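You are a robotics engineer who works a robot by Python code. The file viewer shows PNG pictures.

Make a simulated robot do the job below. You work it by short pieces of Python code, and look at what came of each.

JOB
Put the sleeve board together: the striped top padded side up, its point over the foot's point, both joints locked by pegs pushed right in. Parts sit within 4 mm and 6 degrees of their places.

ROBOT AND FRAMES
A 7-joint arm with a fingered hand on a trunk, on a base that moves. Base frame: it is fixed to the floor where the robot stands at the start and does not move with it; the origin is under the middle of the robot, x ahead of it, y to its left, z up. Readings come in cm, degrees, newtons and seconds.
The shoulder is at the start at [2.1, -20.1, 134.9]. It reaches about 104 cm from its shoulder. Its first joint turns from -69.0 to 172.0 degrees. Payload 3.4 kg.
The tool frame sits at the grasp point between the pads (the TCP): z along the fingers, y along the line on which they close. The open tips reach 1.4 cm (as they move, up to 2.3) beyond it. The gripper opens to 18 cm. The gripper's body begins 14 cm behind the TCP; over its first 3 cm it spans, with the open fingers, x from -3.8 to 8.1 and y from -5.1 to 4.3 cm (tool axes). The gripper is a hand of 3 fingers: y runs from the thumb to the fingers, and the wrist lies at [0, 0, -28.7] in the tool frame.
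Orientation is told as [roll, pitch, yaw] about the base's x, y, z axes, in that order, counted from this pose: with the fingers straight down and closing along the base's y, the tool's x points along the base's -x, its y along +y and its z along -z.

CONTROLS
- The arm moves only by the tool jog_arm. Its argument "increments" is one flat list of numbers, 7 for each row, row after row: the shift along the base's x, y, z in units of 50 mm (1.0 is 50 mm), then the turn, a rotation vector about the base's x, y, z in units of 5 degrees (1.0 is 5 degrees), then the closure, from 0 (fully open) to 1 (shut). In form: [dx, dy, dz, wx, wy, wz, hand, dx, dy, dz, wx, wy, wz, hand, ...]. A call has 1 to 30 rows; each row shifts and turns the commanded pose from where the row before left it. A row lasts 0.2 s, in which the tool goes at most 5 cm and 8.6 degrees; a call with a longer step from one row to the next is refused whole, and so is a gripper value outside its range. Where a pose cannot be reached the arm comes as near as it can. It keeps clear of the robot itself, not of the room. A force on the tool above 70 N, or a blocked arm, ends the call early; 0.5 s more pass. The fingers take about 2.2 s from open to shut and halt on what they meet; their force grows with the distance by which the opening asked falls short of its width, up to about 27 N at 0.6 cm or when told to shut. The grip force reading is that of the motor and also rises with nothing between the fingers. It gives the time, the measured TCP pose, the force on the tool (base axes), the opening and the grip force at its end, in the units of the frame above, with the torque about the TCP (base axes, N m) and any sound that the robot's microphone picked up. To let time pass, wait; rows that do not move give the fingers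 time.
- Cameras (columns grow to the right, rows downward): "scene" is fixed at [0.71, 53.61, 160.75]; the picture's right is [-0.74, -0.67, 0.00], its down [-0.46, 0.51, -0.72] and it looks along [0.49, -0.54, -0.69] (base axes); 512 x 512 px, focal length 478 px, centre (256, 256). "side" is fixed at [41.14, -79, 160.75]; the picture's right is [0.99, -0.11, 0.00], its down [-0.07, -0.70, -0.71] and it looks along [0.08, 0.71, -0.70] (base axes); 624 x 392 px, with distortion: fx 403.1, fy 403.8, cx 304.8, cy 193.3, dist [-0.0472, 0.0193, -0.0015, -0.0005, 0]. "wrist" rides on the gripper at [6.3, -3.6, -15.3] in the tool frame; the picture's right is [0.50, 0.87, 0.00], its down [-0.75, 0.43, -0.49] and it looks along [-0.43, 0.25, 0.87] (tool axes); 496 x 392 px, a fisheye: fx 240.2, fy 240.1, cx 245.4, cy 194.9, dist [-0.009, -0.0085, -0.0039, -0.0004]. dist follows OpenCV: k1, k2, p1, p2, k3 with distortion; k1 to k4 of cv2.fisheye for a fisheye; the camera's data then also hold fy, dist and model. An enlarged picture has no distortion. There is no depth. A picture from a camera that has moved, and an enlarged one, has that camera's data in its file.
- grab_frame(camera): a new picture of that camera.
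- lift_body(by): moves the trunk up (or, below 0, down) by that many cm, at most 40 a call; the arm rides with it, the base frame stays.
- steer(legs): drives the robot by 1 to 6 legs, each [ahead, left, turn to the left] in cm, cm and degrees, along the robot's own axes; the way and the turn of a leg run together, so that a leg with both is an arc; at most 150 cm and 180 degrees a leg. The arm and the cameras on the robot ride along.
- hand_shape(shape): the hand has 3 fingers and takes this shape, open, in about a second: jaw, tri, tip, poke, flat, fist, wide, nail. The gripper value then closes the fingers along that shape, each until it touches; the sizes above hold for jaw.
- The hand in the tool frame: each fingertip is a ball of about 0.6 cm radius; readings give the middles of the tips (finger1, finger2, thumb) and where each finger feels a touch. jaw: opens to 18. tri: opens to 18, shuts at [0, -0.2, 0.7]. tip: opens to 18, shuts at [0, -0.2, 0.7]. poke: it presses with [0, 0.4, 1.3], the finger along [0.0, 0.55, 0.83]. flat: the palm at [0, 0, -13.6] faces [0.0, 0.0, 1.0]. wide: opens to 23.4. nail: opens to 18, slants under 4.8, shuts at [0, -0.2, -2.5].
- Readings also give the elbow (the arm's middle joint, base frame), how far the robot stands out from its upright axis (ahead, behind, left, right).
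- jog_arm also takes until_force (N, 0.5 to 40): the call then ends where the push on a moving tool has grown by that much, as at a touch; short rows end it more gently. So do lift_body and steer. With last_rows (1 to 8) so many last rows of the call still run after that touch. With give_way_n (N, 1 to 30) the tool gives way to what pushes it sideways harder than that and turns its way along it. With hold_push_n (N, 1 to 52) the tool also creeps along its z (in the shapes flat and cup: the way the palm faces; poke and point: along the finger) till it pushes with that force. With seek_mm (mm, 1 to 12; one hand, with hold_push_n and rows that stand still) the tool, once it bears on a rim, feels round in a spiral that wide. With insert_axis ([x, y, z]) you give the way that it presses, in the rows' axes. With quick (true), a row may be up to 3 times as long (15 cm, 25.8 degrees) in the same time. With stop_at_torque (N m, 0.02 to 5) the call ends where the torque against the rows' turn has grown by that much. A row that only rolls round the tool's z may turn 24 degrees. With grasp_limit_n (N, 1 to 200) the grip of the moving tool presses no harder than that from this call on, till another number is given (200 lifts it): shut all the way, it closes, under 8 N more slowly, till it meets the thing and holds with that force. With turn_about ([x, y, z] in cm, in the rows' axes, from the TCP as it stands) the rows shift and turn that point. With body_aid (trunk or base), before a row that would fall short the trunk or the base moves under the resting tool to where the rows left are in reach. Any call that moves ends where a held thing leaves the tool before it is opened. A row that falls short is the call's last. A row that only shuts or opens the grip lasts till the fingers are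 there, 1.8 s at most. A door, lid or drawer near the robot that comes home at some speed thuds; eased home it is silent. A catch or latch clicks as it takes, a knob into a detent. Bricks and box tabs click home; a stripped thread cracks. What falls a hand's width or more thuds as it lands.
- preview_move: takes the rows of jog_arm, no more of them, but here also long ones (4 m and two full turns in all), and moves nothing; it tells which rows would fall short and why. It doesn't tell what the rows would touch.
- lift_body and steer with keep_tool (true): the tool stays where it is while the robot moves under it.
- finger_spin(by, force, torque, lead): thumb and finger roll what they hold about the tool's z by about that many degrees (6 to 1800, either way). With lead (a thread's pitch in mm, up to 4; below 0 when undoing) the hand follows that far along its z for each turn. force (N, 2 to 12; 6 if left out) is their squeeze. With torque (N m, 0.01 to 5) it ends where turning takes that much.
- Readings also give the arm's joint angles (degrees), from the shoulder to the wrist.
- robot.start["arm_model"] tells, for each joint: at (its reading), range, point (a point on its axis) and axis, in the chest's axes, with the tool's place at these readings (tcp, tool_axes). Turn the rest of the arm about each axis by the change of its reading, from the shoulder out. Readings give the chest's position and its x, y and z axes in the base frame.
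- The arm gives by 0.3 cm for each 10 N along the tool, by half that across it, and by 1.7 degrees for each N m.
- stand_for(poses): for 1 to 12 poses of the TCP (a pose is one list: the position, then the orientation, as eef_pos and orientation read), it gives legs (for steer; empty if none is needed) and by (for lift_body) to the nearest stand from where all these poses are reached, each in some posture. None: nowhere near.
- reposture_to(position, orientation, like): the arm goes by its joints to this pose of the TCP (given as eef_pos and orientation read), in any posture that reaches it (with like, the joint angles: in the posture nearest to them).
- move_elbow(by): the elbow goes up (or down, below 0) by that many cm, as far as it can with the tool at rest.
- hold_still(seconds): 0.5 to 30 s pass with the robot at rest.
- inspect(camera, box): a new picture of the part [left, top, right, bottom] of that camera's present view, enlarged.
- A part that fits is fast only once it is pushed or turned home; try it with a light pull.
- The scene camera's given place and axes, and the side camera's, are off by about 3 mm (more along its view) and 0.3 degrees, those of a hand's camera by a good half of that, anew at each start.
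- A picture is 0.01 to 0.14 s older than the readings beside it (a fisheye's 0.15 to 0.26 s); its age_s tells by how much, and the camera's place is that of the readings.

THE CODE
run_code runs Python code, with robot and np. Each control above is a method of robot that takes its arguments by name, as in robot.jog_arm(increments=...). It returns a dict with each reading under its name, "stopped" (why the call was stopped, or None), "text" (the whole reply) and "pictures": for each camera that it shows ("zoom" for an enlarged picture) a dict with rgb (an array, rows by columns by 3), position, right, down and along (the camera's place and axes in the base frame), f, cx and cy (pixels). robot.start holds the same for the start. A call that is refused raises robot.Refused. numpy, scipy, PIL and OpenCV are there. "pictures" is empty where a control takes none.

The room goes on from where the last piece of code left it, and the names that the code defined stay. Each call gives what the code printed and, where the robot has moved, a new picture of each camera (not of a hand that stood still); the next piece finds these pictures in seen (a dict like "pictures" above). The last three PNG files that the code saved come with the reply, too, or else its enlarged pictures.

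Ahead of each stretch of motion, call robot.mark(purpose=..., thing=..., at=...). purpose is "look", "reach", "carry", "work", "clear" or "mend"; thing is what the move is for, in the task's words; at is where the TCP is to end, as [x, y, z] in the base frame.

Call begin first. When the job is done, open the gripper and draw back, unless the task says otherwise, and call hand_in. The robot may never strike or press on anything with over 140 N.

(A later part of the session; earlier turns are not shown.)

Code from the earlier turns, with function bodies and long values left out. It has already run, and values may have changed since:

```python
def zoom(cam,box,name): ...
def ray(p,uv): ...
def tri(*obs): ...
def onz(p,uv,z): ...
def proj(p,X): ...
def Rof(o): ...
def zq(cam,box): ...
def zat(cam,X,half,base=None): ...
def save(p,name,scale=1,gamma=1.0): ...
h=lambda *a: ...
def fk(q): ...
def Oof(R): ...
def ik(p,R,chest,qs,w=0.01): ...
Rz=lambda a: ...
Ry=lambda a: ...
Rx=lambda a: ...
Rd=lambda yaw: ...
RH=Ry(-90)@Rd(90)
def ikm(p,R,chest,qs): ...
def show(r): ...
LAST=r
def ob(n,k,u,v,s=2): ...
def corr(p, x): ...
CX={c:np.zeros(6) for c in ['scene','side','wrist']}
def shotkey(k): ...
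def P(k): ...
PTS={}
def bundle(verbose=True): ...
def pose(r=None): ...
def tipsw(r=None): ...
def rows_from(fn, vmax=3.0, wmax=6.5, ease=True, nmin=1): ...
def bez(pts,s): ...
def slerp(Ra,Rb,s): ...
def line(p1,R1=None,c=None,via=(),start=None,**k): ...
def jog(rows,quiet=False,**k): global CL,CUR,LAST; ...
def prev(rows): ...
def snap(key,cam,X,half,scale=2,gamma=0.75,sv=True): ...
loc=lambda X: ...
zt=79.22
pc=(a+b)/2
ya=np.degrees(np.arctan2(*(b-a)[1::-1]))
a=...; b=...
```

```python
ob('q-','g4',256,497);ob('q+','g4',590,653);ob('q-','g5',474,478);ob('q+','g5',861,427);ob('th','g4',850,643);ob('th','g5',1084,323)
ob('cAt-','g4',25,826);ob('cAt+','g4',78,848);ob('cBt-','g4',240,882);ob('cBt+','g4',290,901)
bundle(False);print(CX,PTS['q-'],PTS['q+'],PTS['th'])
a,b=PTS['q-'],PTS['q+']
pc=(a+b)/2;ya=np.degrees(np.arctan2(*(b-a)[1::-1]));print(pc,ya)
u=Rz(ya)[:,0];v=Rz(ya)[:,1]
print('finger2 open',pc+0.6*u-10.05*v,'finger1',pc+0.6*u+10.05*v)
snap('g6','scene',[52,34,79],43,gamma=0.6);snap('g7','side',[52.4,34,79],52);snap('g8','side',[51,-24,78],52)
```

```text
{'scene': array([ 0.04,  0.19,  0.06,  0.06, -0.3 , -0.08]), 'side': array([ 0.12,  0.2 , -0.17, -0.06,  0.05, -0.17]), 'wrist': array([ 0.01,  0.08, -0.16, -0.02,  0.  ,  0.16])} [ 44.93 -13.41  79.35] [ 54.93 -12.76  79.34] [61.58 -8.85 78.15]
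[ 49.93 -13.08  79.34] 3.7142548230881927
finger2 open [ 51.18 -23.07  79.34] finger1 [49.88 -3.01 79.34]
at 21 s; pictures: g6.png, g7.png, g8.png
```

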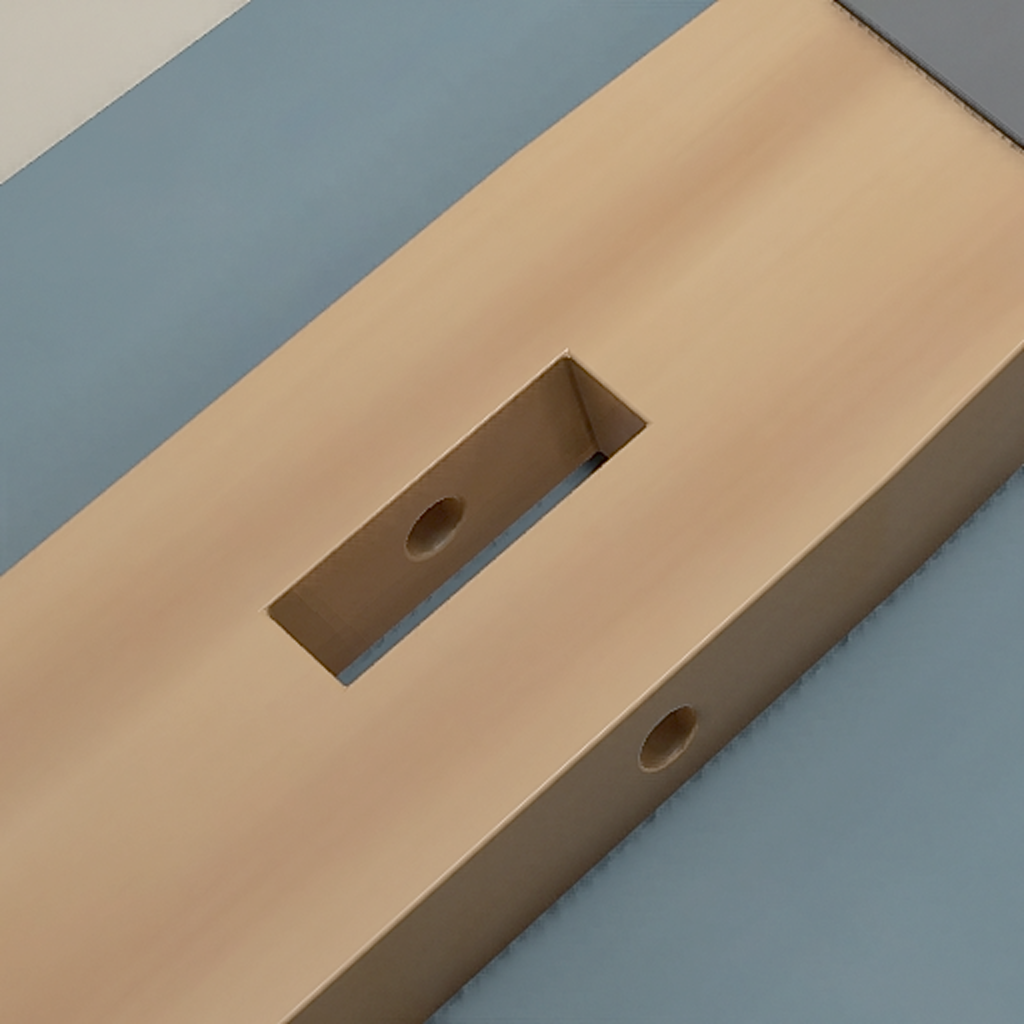

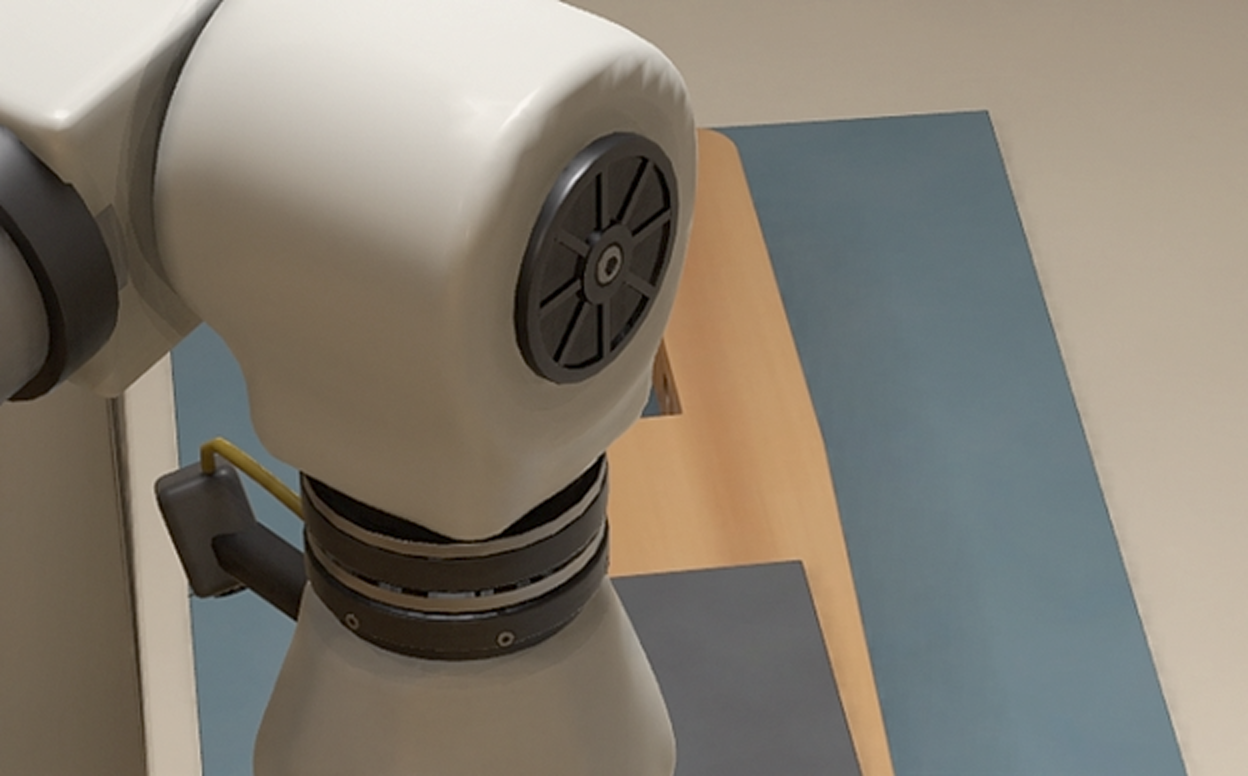

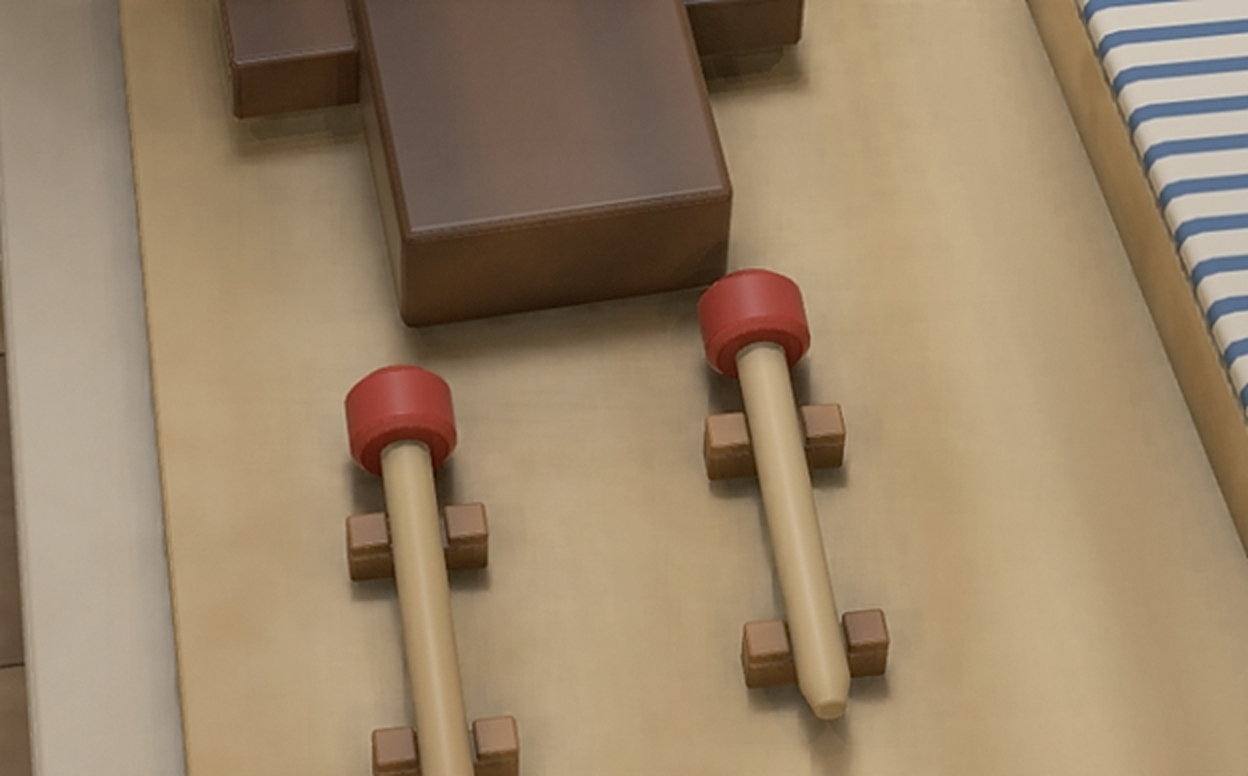

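```python
robot.mark(purpose='reach',thing='post',at=[44.8,-13.4,78.9])
g=pc+(0.1-5.21)*u;g[2]=81.6
r=jog(line(g,Rd(ya-90),vmax=2.0));print(tipsw())
g[2]=78.9
r=jog(line(g,Rd(ya-90),vmax=0.5),until_force=3);print(tipsw())
snap('g9','wrist',[50,-13,79],150)
```

```text
clock: 23.1
eef_pos: [44.69, -13.47, 81.56]
orientation: [0.0, 0.1, -86.4]
ft_force: [-0.6, 0.6, -0.2]
torque: [0.05, -0.03, 0.0]
finger_gap: 21.98
finger_force: 0.1
shape: wide
fingertips: [[10.1, 5.8, -0.66], [-10.0, 5.8, -0.55], [-0.08, -11.52, -0.58]]
joint angles: [33.3, 68.9, -42.9, 113.5, 69.5, -88.8, 33.1]
elbow: [10.27, -26.27, 112.61]
joints allow a turn about the tool's z of: [150.0, -200.0]
[[ 49.84  -3.03  82.24]
 [ 51.11 -23.09  82.09]
 [ 33.2  -14.27  82.14]]
clock: 25.4
eef_pos: [44.93, -13.54, 78.87]
orientation: [0.0, 0.0, -86.4]
ft_force: [0.9, -0.5, -0.1]
torque: [0.02, 0.01, -0.02]
finger_gap: 21.98
finger_force: 0.0
shape: wide
fingertips: [[10.1, 5.8, -0.66], [-10.0, 5.8, -0.55], [-0.08, -11.52, -0.58]]
joint angles: [31.9, 67.3, -44.1, 111.4, 67.0, -86.6, 32.4]
elbow: [10.64, -25.84, 111.32]
joints allow a turn about the tool's z of: [160.0, -200.0]
[[ 50.08  -3.1   79.53]
 [ 51.35 -23.16  79.42]
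 [ 33.44 -14.34  79.45]]
at 25 s; pictures: scene, wrist, side, g9.png
```

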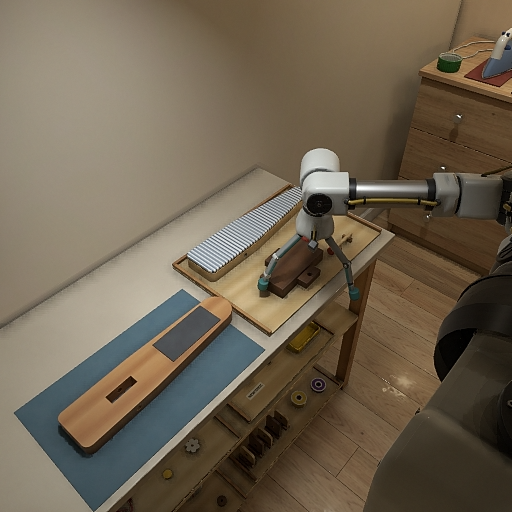

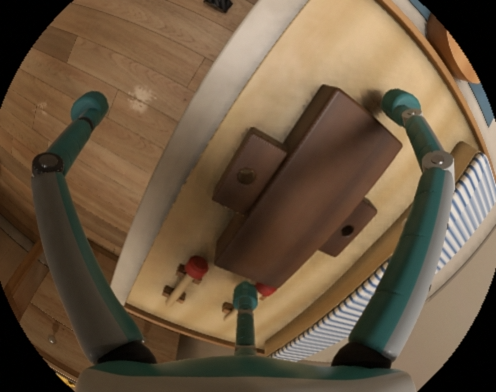

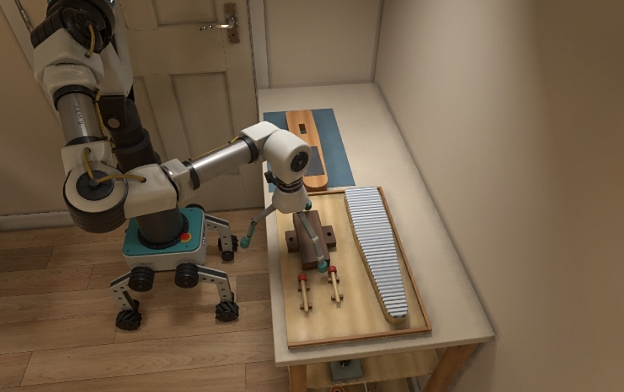

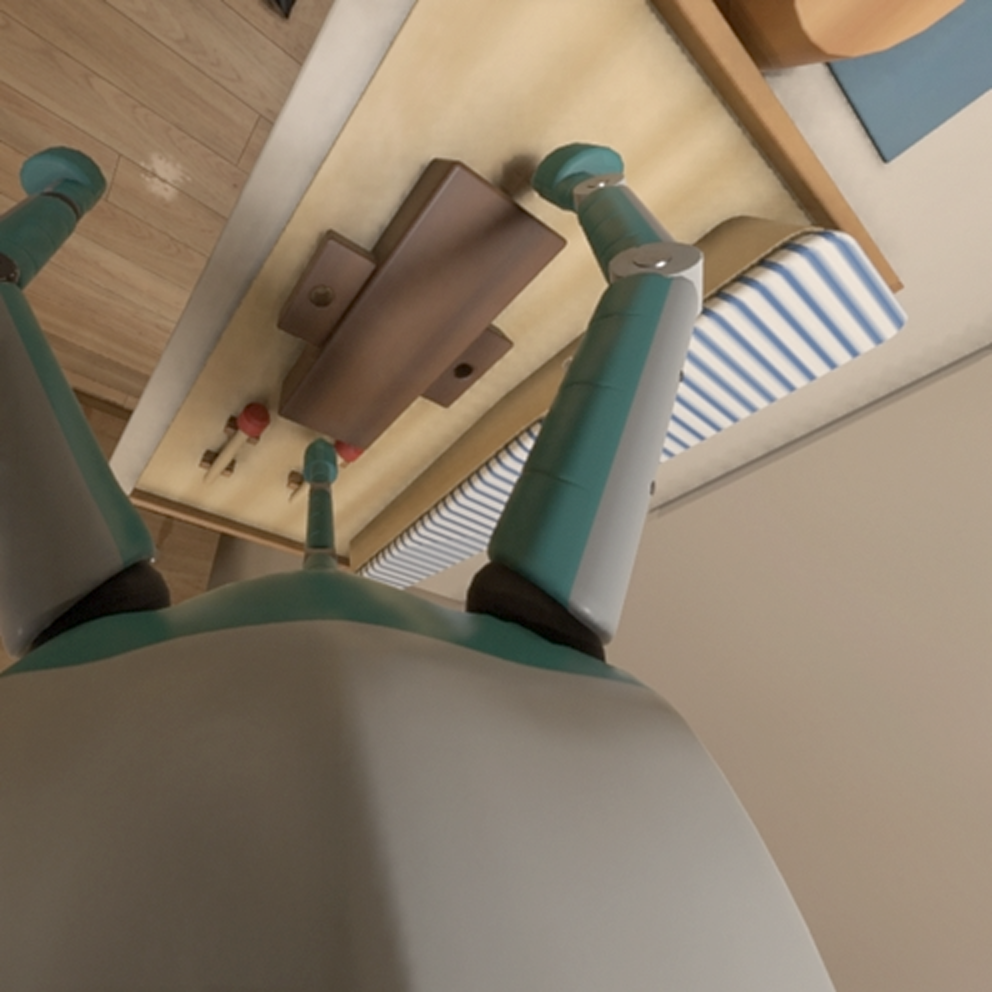

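```python
r=jog([[0,0,-0.03,0,0,0,1.0]]+[[0,0,0,0,0,0,1.0]]*2,grasp_limit_n=14);print(tipsw())
snap('g10','side',[49,-13,79],60)
```

```text
clock: 26.7
eef_pos: [44.9, -13.35, 78.91]
orientation: [0.0, 0.0, -86.4]
ft_force: [0.3, 0.9, -0.5]
mean force: [0.04, 0.04, -0.2]
torque: [0.01, 0.04, 0.02]
finger_gap: 18.92
finger_force: 0.0
shape: wide
fingertips: [[9.41, 5.32, -0.01], [-9.13, 5.28, 0.14], [-0.05, -9.61, 0.71]]
touch: [[8.61, 5.26, -1.38], -, -]
joint angles: [31.8, 67.2, -44.2, 111.3, 66.9, -86.4, 32.4]
elbow: [10.64, -25.84, 111.32]
joints allow a turn about the tool's z of: [160.0, -200.0]
[[ 49.62  -3.62  78.92]
 [ 50.74 -22.13  78.77]
 [ 35.31 -14.    78.2 ]]
at 27 s; pictures: scene, wrist, side, g10.png
```

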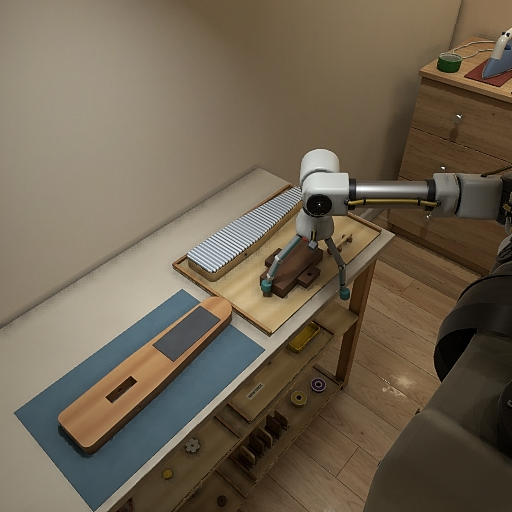

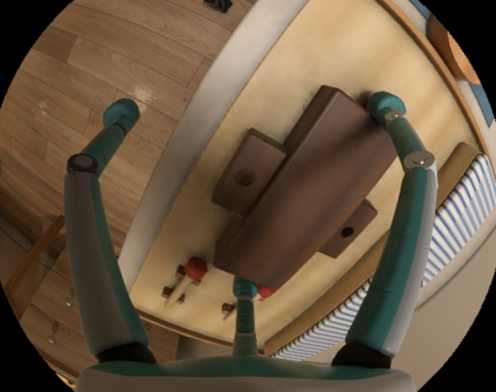

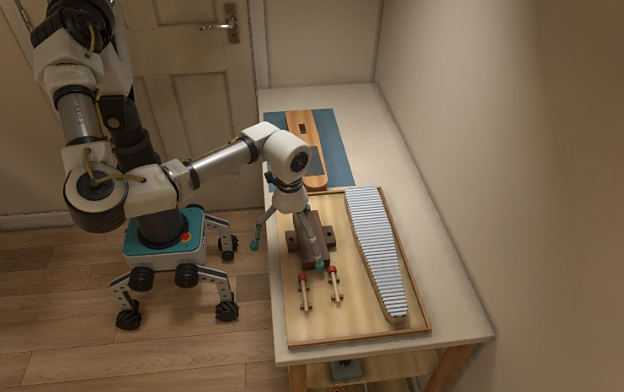

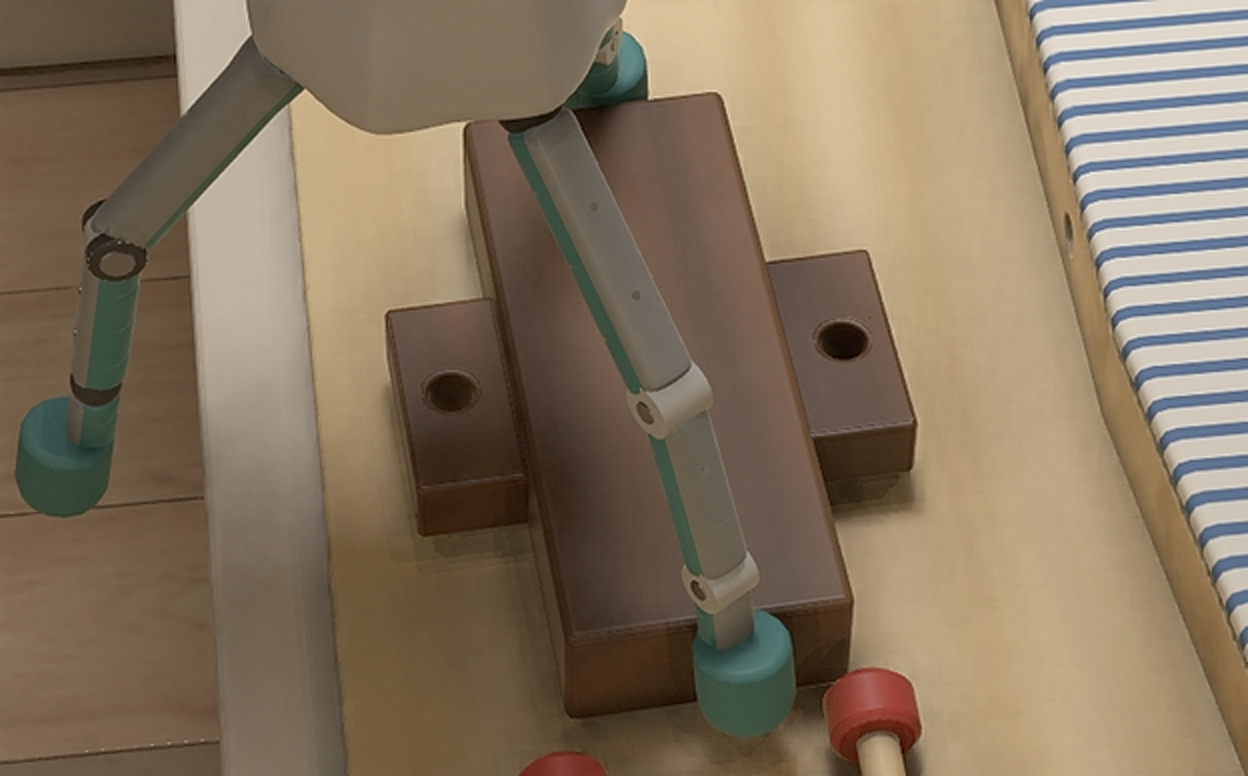

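```python
r=jog([[0,0,0,0,0,0,1.0]]*8);print(tipsw())
```

```text
clock: 31.2
eef_pos: [44.91, -13.36, 78.92]
orientation: [0.0, 0.0, -86.4]
ft_force: [-0.1, 1.1, -0.1]
mean force: [-0.07, 0.48, 0.22]
torque: [-0.02, -0.02, 0.0]
finger_gap: 11.51
finger_force: 0.1
shape: wide
fingertips: [[9.41, 5.32, -0.01], [-9.13, 5.28, 0.14], [0.01, -2.07, 0.76]]
touch: [[8.63, 5.22, -1.4], -, -]
joint angles: [31.8, 67.2, -44.2, 111.3, 66.9, -86.4, 32.4]
elbow: [10.64, -25.84, 111.32]
joints allow a turn about the tool's z of: [160.0, -200.0]
[[ 49.63  -3.63  78.93]
 [ 50.75 -22.14  78.78]
 [ 42.84 -13.48  78.16]]
at 31 s; pictures: scene, wrist, side
```

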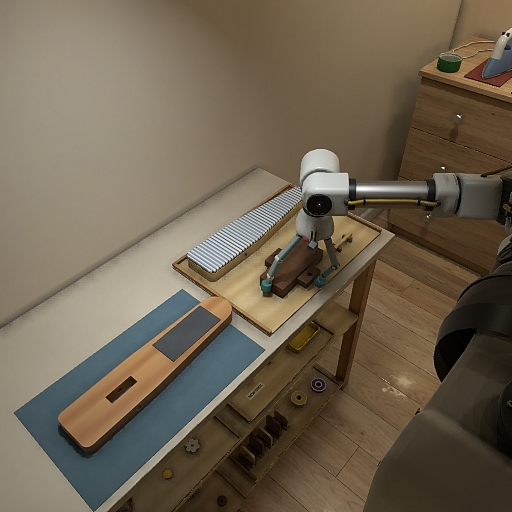

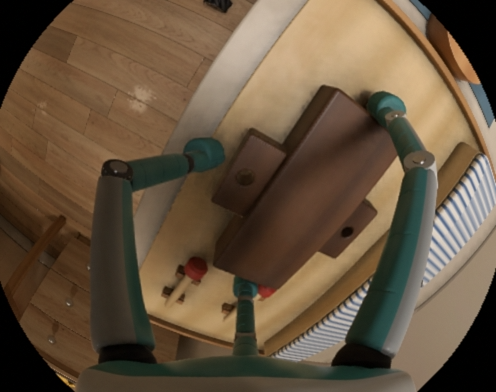

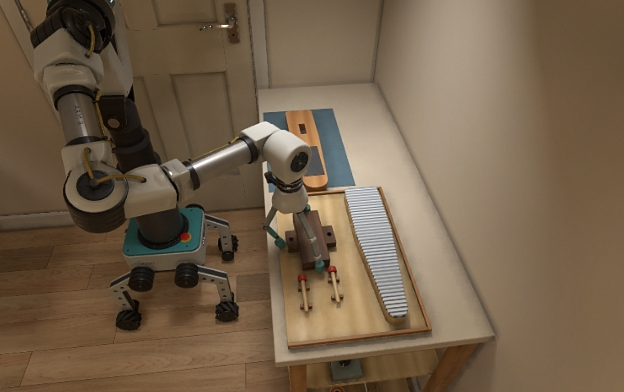

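```python
r=jog([[0,0,0,0,0,0,1.0]]*5);print(tipsw())
snap('g11','side',[48,-13,79],60)
snap('g12','scene',[49,-6,80],43)
```

```text
clock: 32.8
eef_pos: [44.89, -13.38, 78.9]
orientation: [-0.1, 0.0, -86.4]
ft_force: [-0.9, 0.1, -0.2]
mean force: [-0.92, -0.2, 0.1]
torque: [0.02, 0.07, -0.01]
finger_gap: 11.03
finger_force: 13.9
shape: wide
fingertips: [[9.01, 4.91, 0.2], [-8.83, 4.86, 0.36], [-0.07, -1.13, 0.46]]
touch: [[8.62, 4.85, -1.28], [-8.38, 4.89, -1.39], [-0.02, -0.69, 0.53]]
joint angles: [31.8, 67.2, -44.2, 111.2, 66.9, -86.6, 32.4]
elbow: [10.59, -25.9, 111.41]
joints allow a turn about the tool's z of: [160.0, -200.0]
[[ 49.22  -4.08  78.69]
 [ 50.29 -21.89  78.53]
 [ 43.77 -13.52  78.44]]
at 33 s; pictures: scene, wrist, side, g11.png, g12.png
```

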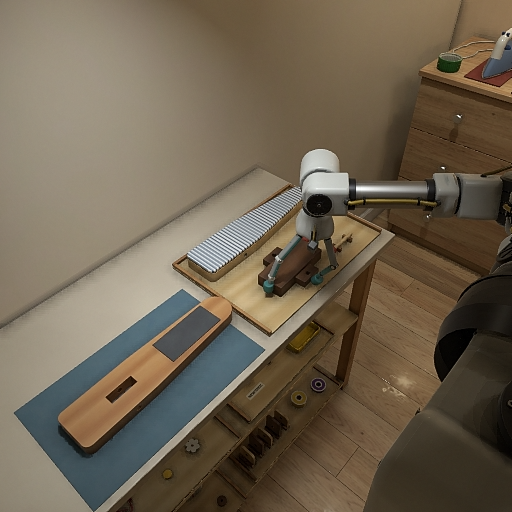

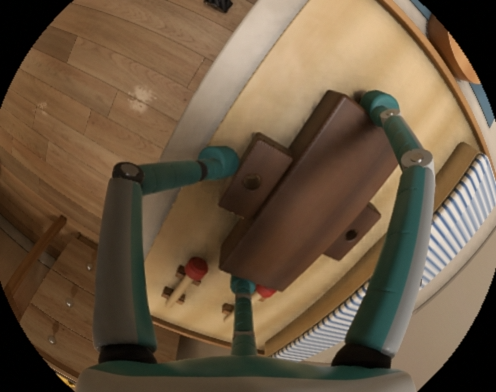

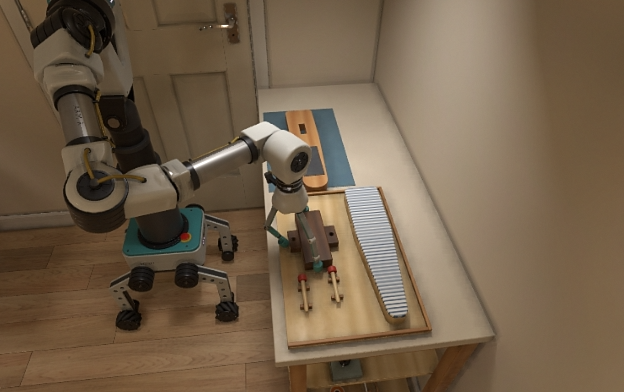

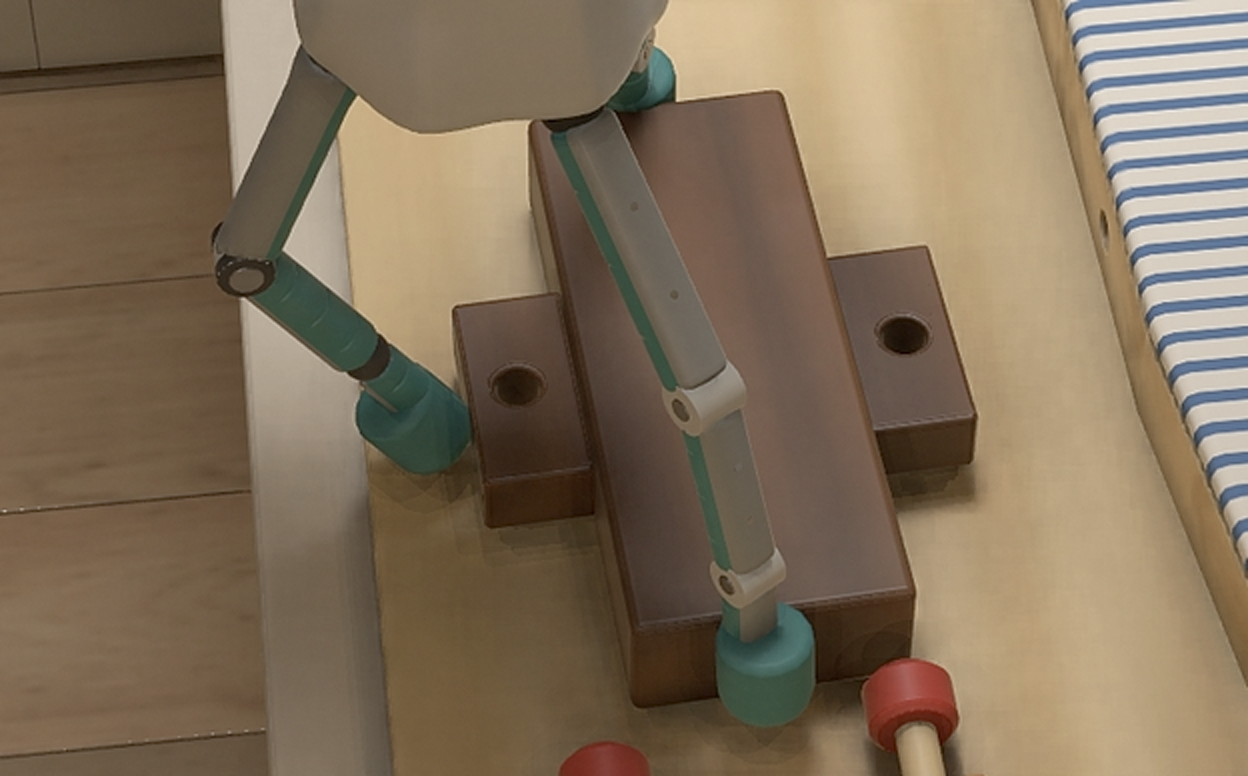

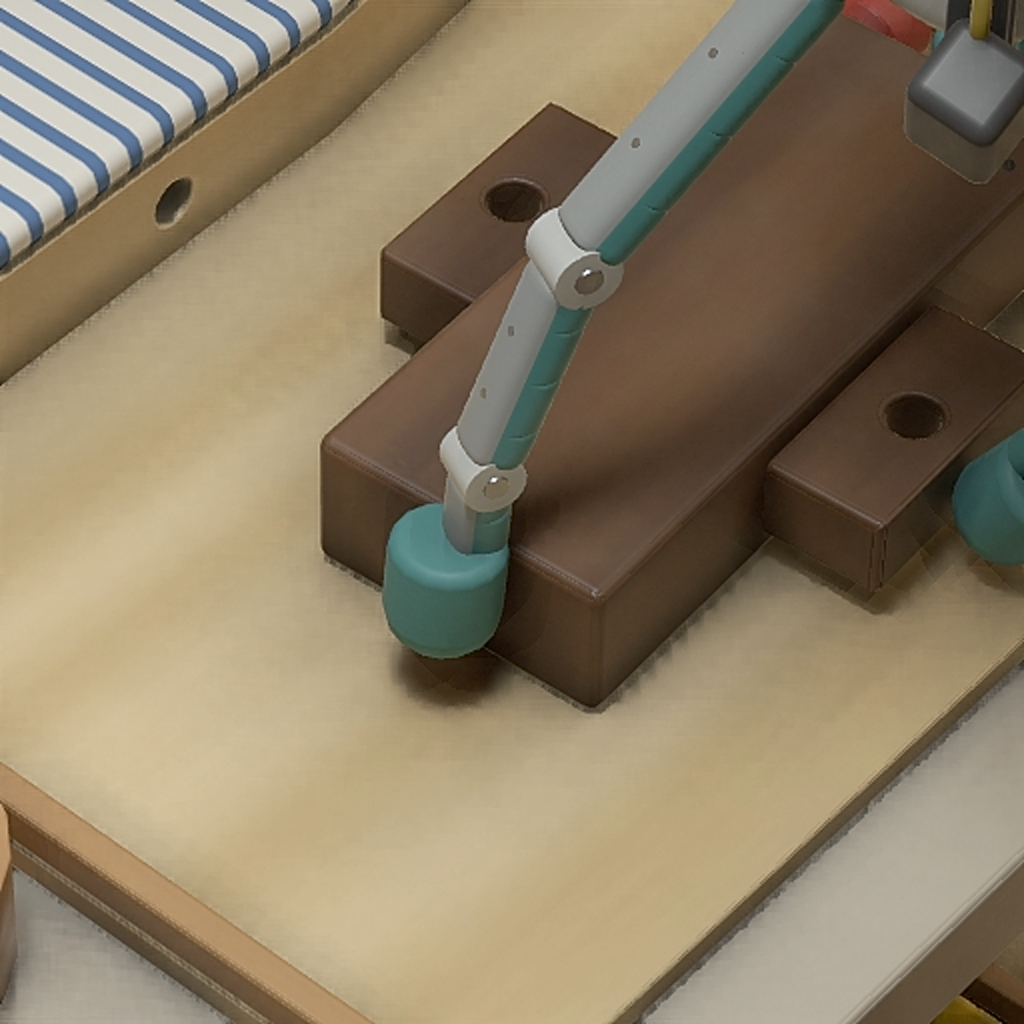

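```python
robot.mark(purpose='carry',thing='post into the foot\'s mortise',at=[52,35.3,88])
r=jog([[0,0,d/5,0,0,0,1.0] for d in [0.2,0.4,0.6,0.8,0.8,0.6,0.3,0,0,0]]);print(tipsw());print(r['stopped'])
snap('g13','side',[48,-13,82],60)
snap('g14','wrist',[50,-13,82],110)
```

```text
clock: 34.9
eef_pos: [44.84, -13.36, 82.44]
orientation: [0.1, 0.0, -86.4]
ft_force: [-0.7, -0.1, -3.1]
mean force: [-0.07, 0.05, -2.69]
torque: [0.03, 0.14, 0.02]
finger_gap: 10.94
finger_force: 14.3
shape: wide
fingertips: [[9.12, 5.05, 0.24], [-8.89, 5.09, 0.33], [-0.04, -1.02, 0.46]]
touch: [[8.55, 5.03, -1.39], [-8.36, 5.0, -1.37], [-0.01, -0.53, 0.45]]
joint angles: [33.8, 69.0, -42.2, 114.0, 69.9, -89.8, 33.2]
elbow: [10.41, -26.11, 112.9]
joints allow a turn about the tool's z of: [150.0, -200.0]
[[ 49.31  -3.94  82.21]
 [ 50.48 -21.91  82.12]
 [ 43.83 -13.46  81.98]]
None
at 35 s; pictures: scene, wrist, side, g13.png, g14.png
```

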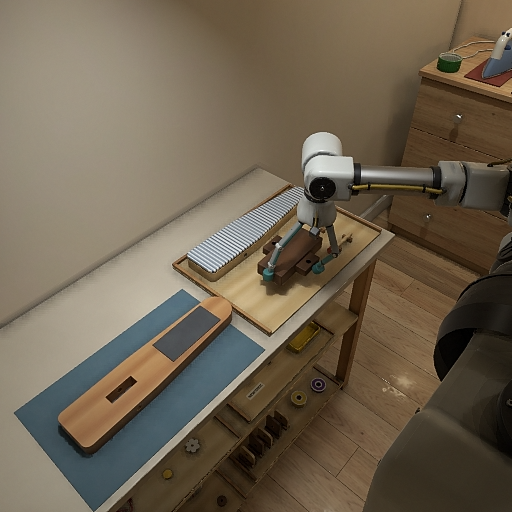

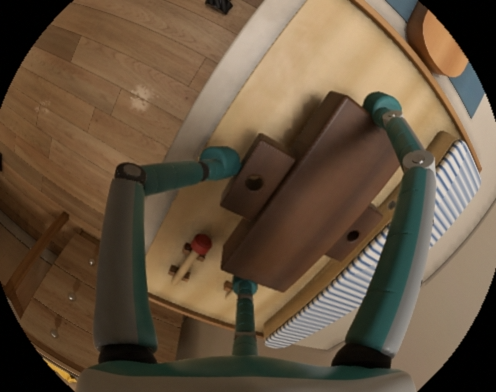

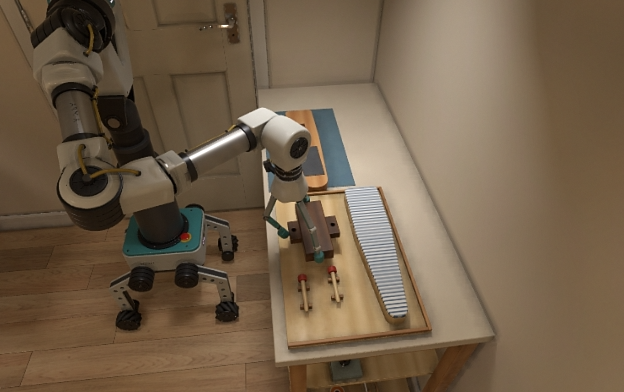

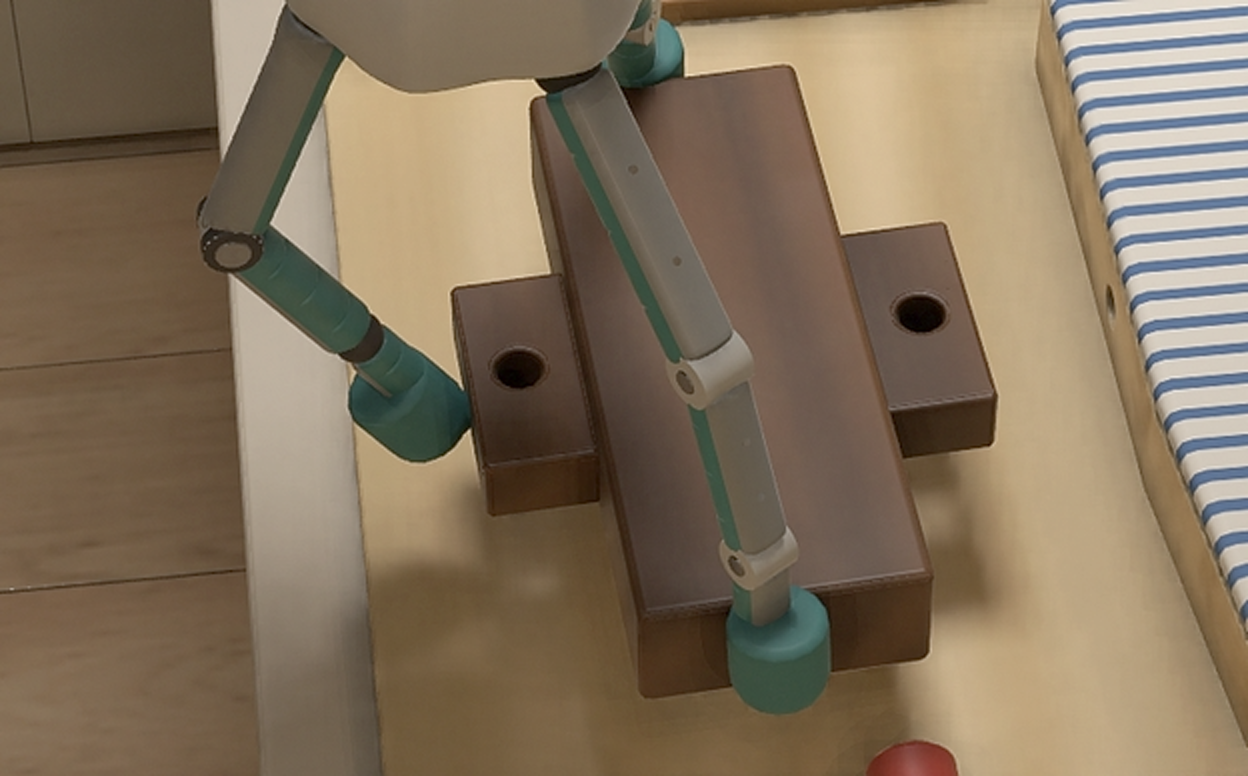

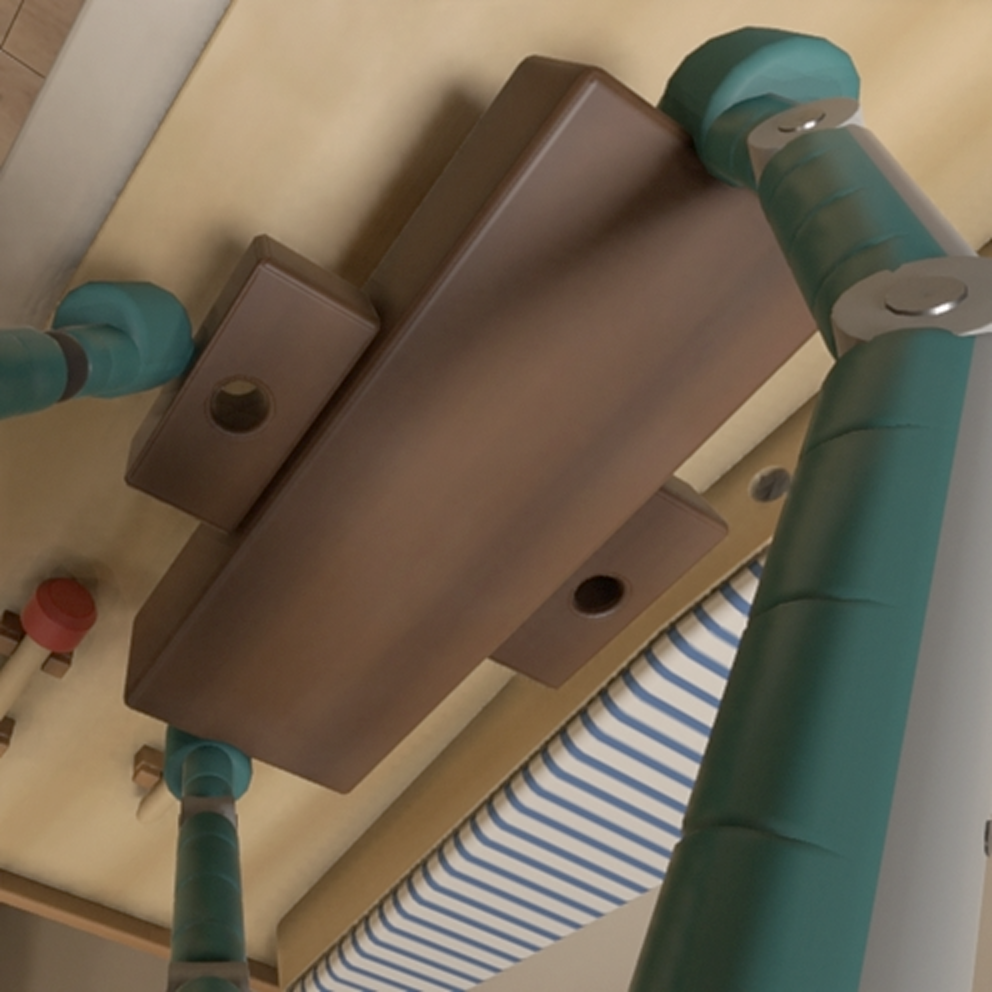

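```python
zf=np.mean([PTS[n][2] for n in ['m-y+x','m-y-x','m+y-x','m+y+x']]);print(zf,[PTS[n] for n in ['m-y+x','m-y-x','m+y-x','m+y+x']])
M=np.array([onz(P('g6'),h(*uv),PTS[n][2]) for uv,n in zip([(568,351),(650,424),(347,687),(263,610)],['m-y+x','m-y-x','m+y-x','m+y+x'])]);print(M)
mc=M.mean(0);d=M[2]+M[3]-M[0]-M[1];fy=np.degrees(np.arctan2(-d[0],d[1]));print(mc,fy)
p0,Ra=pose()
RHf=Rz(fy)@RH
pe=np.array([mc[0]-0.3,mc[1],94.0])
y0=LAST['orientation'][2]
def sm(s): s=min(1,max(0,s));return s*s*(3-2*s)
def carry(s):
    a=s
    R=Rz((y0-90)*(1-a)+fy*a)@Ry(-90*sm(0.1+0.9*s)+90*sm(0.1)*(1-s))@Rd(90)
    R=slerp(Ra@(Rz(y0-90)@Rd(90)).T,np.eye(3),s)@R
    p=bez([p0,p0+[0,1,13],[50,18,99],pe],s)
    return p,R,1.0
rows=rows_from(carry,vmax=3.0,wmax=7.5);print(len(rows))
for s in np.linspace(0,1,9):
    p,R,_=carry(s);C=np.array([[x,y,z] for x in(-8.5,8.5) for y in (2.3,9.3) for z in(-1.3,1.9)]+[[x,12.1,z] for x in(-3,3) for z in (-0.7,1.3)])@R.T+p
    print(round(s,2),p,C[:,2].min().round(1))
prev(rows)
```

```text
78.97566403766052 [array([53.79, 31.63, 79.04]), array([51.72, 31.6 , 79.01]), array([51.63, 37.71, 78.91]), array([53.68, 37.75, 78.95])]
[[53.96 32.03 79.04]
 [51.87 31.96 79.01]
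 [51.66 38.04 78.91]
 [53.74 38.16 78.95]]
[52.81 35.05 78.98] 2.0003226001209424
29
0.0 [ 44.84 -13.36  82.44] 80.5
0.12 [ 45.07 -11.69  86.87] 83.7
0.25 [45.69 -7.77 90.43] 85.0
0.38 [46.6  -2.1  93.13] 85.1
0.5 [47.73  4.83 94.97] 84.8
0.62 [48.98 12.5  95.97] 84.4
0.75 [50.25 20.43 96.13] 84.0
0.88 [51.46 28.11 95.47] 83.3
1.0 [52.51 35.05 94.  ] 81.9
would fall short: row 24, 25, 26, 27, 28 (row 24: joint 3, 6 at its end (1 is at the shoulder); short by 1.1 cm and 4.0 degrees; another posture of the arm reaches the last pose; with body_aid the robot looks for a place from which the rows are in reach)
fingertips at the last pose, as now bent (base frame): [[53.1, 25.9, 89.0], [52.5, 43.8, 88.9], [53.1, 35.0, 95.0]]
at 35 s; pictures: scene, wrist, side
```

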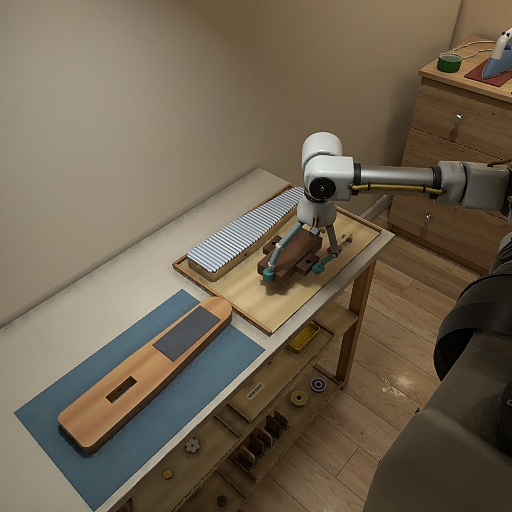

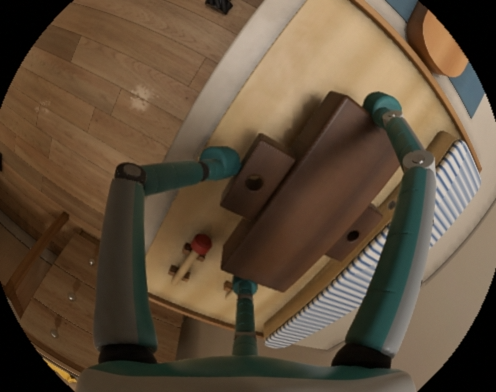

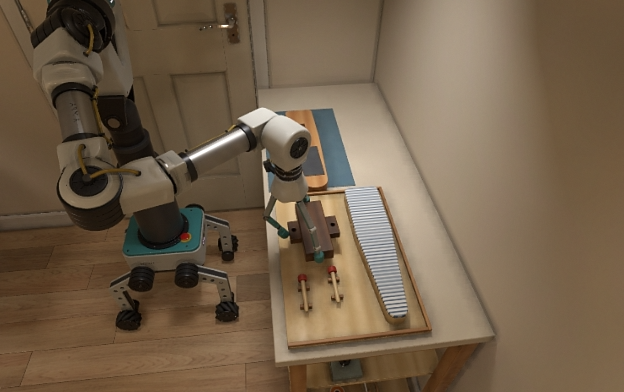

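```python
def mk(sp0,sp1,sy1,ctrl):
    def f(s):
        a=min(1,s/sy1);b=min(1,max(0,(s-sp0)/(sp1-sp0)))
        R=Rz((y0-90)*(1-a)+fy*a)@Ry(-90*b)@Rd(90)
        R=slerp(Ra@(Rz(y0-90)@Rd(90)).T,np.eye(3),s)@R
        return bez([p0,*ctrl,pe],s),R,1.0
    return f
VAR={}
for name,args in dict(a=(0.05,0.7,0.7,[p0+[0,0,18],[52,0,98]]),b=(0.05,0.7,0.7,[p0+[5,0,18],[62,5,98]]),c=(0.3,0.8,0.6,[p0+[5,0,16],[60,0,98]]),d=(0.05,0.5,0.8,[p0+[0,0,22],[55,5,100]]),e=(0.05,1,1,[p0+[5,0,16],[65,15,98]])).items():
    f=mk(*args);rows=rows_from(f,vmax=4.5,wmax=8.3,ease=False)
    rows=np.vstack([rows,[0,0,-1.2,0,0,0,1]]);VAR[name]=f
    print(name,len(rows));prev(rows)
ch=np.array(LAST['chest position']);Cc=np.array(LAST['chest axes']).T
for qs in [[40,18,-90,109,-55,-90,-80.],[20,18,-70,109,-75,-70,-80.],[60,18,-120,109,-35,-103,-60.]]:
    q,e=ik(Cc.T@(np.array([52.5,35,89])-ch),Cc.T@RHf,np.zeros(3),np.array(qs));print(q,e,Cc@fk(q)[2][3]+ch)
```

```text
a 32
would fall short: row 20 (row 20: joint 3, 6 at its end (1 is at the shoulder); short by 0.5 cm and 3.0 degrees; another posture of the arm reaches the last pose; with body_aid the robot looks for a place from which the rows are in reach)
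fingertips at the last pose, as now bent (base frame): [[53.0, 21.5, 89.4], [52.4, 39.5, 89.4], [53.0, 30.6, 95.5]]
b 31
every row is in reach
fingertips at the last pose, as now bent (base frame): [[53.1, 25.8, 88.9], [52.5, 43.8, 88.9], [53.1, 35.0, 95.0]]
c 33
every row is in reach
fingertips at the last pose, as now bent (base frame): [[54.7, 17.1, 89.9], [54.1, 35.1, 89.9], [54.6, 26.2, 96.0]]
d 31
would fall short: row 17, 18, 20, 21, 22, 23, 24, 25, 26 (row 17: joint 3, 6 at its end (1 is at the shoulder); short by 1.1 cm and 8.0 degrees; another posture of the arm reaches the last pose; with body_aid the robot looks for a place from which the rows are in reach)
fingertips at the last pose, as now bent (base frame): [[53.1, 25.9, 89.0], [52.5, 43.8, 88.9], [53.1, 35.0, 95.1]]
e 26
would fall short: row 24, 25 (row 24: joint 3, 6 at its end (1 is at the shoulder); short by 1.9 cm and 5.0 degrees; another posture of the arm reaches the last pose; with body_aid the robot looks for a place from which the rows are in reach)
fingertips at the last pose, as now bent (base frame): [[53.1, 25.9, 82.9], [52.5, 43.9, 82.9], [53.1, 35.0, 89.0]]
[ 36.34  20.19 -96.41  96.96 -57.92 -85.99 -75.49] 0.004883518548449336 [20.84 -1.3  94.07]
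[ 17.59  17.13 -73.01  95.74 -72.23 -68.77 -83.85] 0.0028639410451083646 [11.17  0.58 88.96]
[  58.42   15.21 -123.89   99.64  -38.01 -103.33  -59.92] 0.0033685867195861557 [ 30.66   1.46 102.59]
at 35 s; pictures: scene, wrist, side
```

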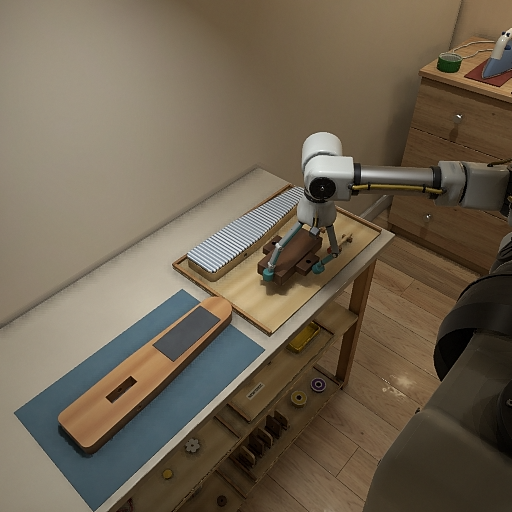

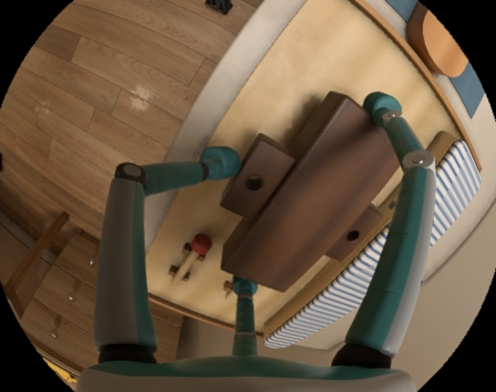

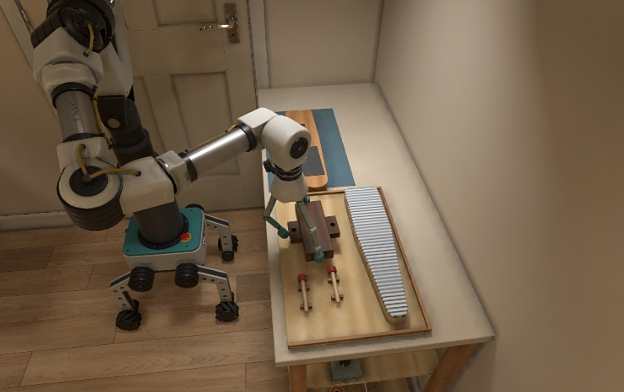

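```python
f=mk(0.05,0.7,0.7,[p0+[4,0,19],[62,5,99]])
for s in np.linspace(0,1,11):
    p,R,_=f(s);C=np.array([[x,y,z] for x in(-8.5,8.5) for y in (2.3,9.3) for z in(-1.3,1.9)]+[[x,12.1,z] for x in(-3,3) for z in (-0.7,1.3)])@R.T+p
    print(round(s,2),p,C[:,2].min().round(1))
rows=rows_from(lambda s:f(0.72*s),vmax=3.0,wmax=7.4);print(len(rows))
pv=prev(rows)
if 'every row is in reach' in pv['text'] and len(rows)<=30:
    r=jog(rows);print(r['stopped'])
```

```text
0.0 [ 44.84 -13.36  82.44] 80.5
0.1 [ 46.28 -12.82  87.52] 84.5
0.2 [ 48.08 -11.21  91.42] 85.9
0.3 [50.05 -8.58 94.26] 86.3
0.4 [52.   -4.97 96.16] 86.2
0.5 [53.73 -0.42 97.22] 85.9
0.6 [55.06  5.03 97.56] 85.5
0.7 [55.79 11.34 97.3 ] 85.2
0.8 [55.74 18.47 96.54] 84.4
0.9 [54.71 26.39 95.4 ] 83.3
1.0 [52.51 35.05 94.  ] 81.9
30
every row is in reach
fingertips at the last pose, as now bent (base frame): [[56.5, 3.5, 92.1], [55.9, 21.5, 92.1], [56.4, 12.6, 98.2]]
clock: 41.1
eef_pos: [55.82, 8.89, 97.36]
orientation: [-84.6, -0.3, 82.5]
ft_force: [0.3, -0.7, -3.5]
torque: [-0.01, 0.03, 0.04]
finger_gap: 10.75
finger_force: 13.7
shape: wide
fingertips: [[9.16, 4.53, 0.34], [-8.94, 4.42, 0.4], [0.0, 0.01, 0.04]]
touch: [[8.69, 4.48, -0.96], [-8.45, 4.36, -0.87], -]
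joint angles: [84.8, 46.8, -140.3, 126.0, -30.9, -98.5, -50.3]
elbow: [27.09, -18.04, 118.68]
joints allow a turn about the tool's z of: [330.0, -120.0]
stopped in row 29: the held thing left the tool; the commanded pose is now the measured one
stopped in row 29: the held thing left the tool; the commanded pose is now the measured one
at 41 s; pictures: scene, wrist, side
```

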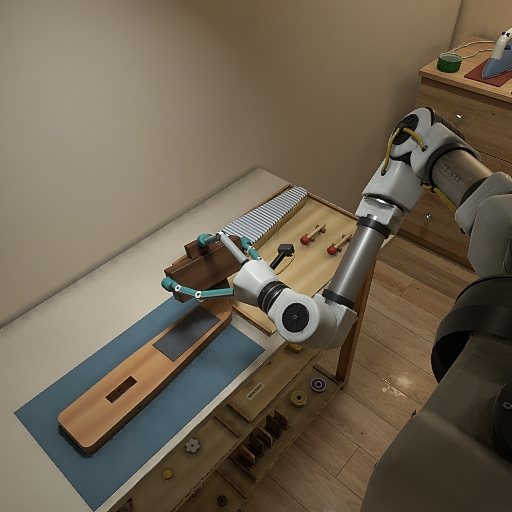

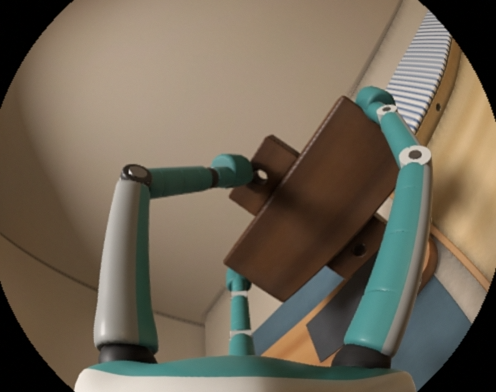

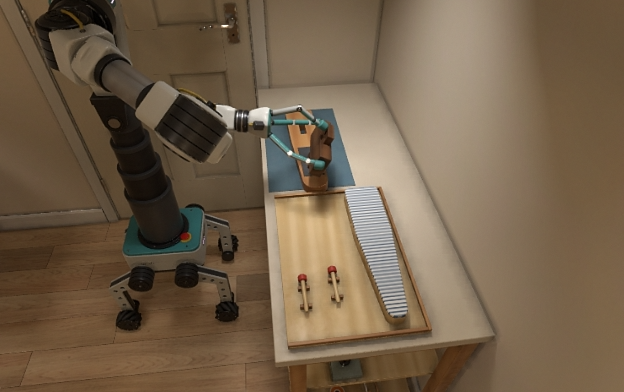

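```python
T=tipsw();print(T);c=(T[0]+T[1])/2
snap('k1','side',c,52);snap('k2','scene',c,55);snap('k3','wrist',c+[0,0,1],110)
print(robot.hold_still(seconds=0.5)['text'])
```

```text
[[54.54 -0.16 92.77]
 [56.97 17.78 92.97]
 [55.86  8.88 97.35]]
clock: 46.1
eef_pos: [55.73, 8.7, 97.41]
orientation: [-84.4, -0.1, 81.8]
ft_force: [-0.6, 0.2, -2.8]
mean force: [0.29, -0.45, -3.15]
torque: [0.0, -0.04, -0.01]
finger_gap: 10.75
finger_force: 13.8
shape: wide
fingertips: [[9.16, 4.53, 0.34], [-8.94, 4.42, 0.4], [0.0, 0.01, 0.04]]
touch: [[8.59, 4.55, -0.96], [-8.34, 4.41, -0.95], -]
joint angles: [85.0, 46.5, -140.3, 126.3, -30.0, -99.3, -50.4]
elbow: [27.39, -17.85, 119.02]
trunk travel left (down, up): [-35.4, 18.9]
robot x, y, heading: [-3.11, 28.67, -0.2]
stands out: [60.7, 26.3, 25.4, 55.4]
chest position: [-1.66, 28.37, 124.64]
chest axes: [[0.9993, 0.0001, -0.0372], [0.0001, 1.0, 0.0045], [0.0372, -0.0045, 0.9993]]
at 46 s; pictures: scene, wrist, side, k1.png, k2.png, k3.png
```

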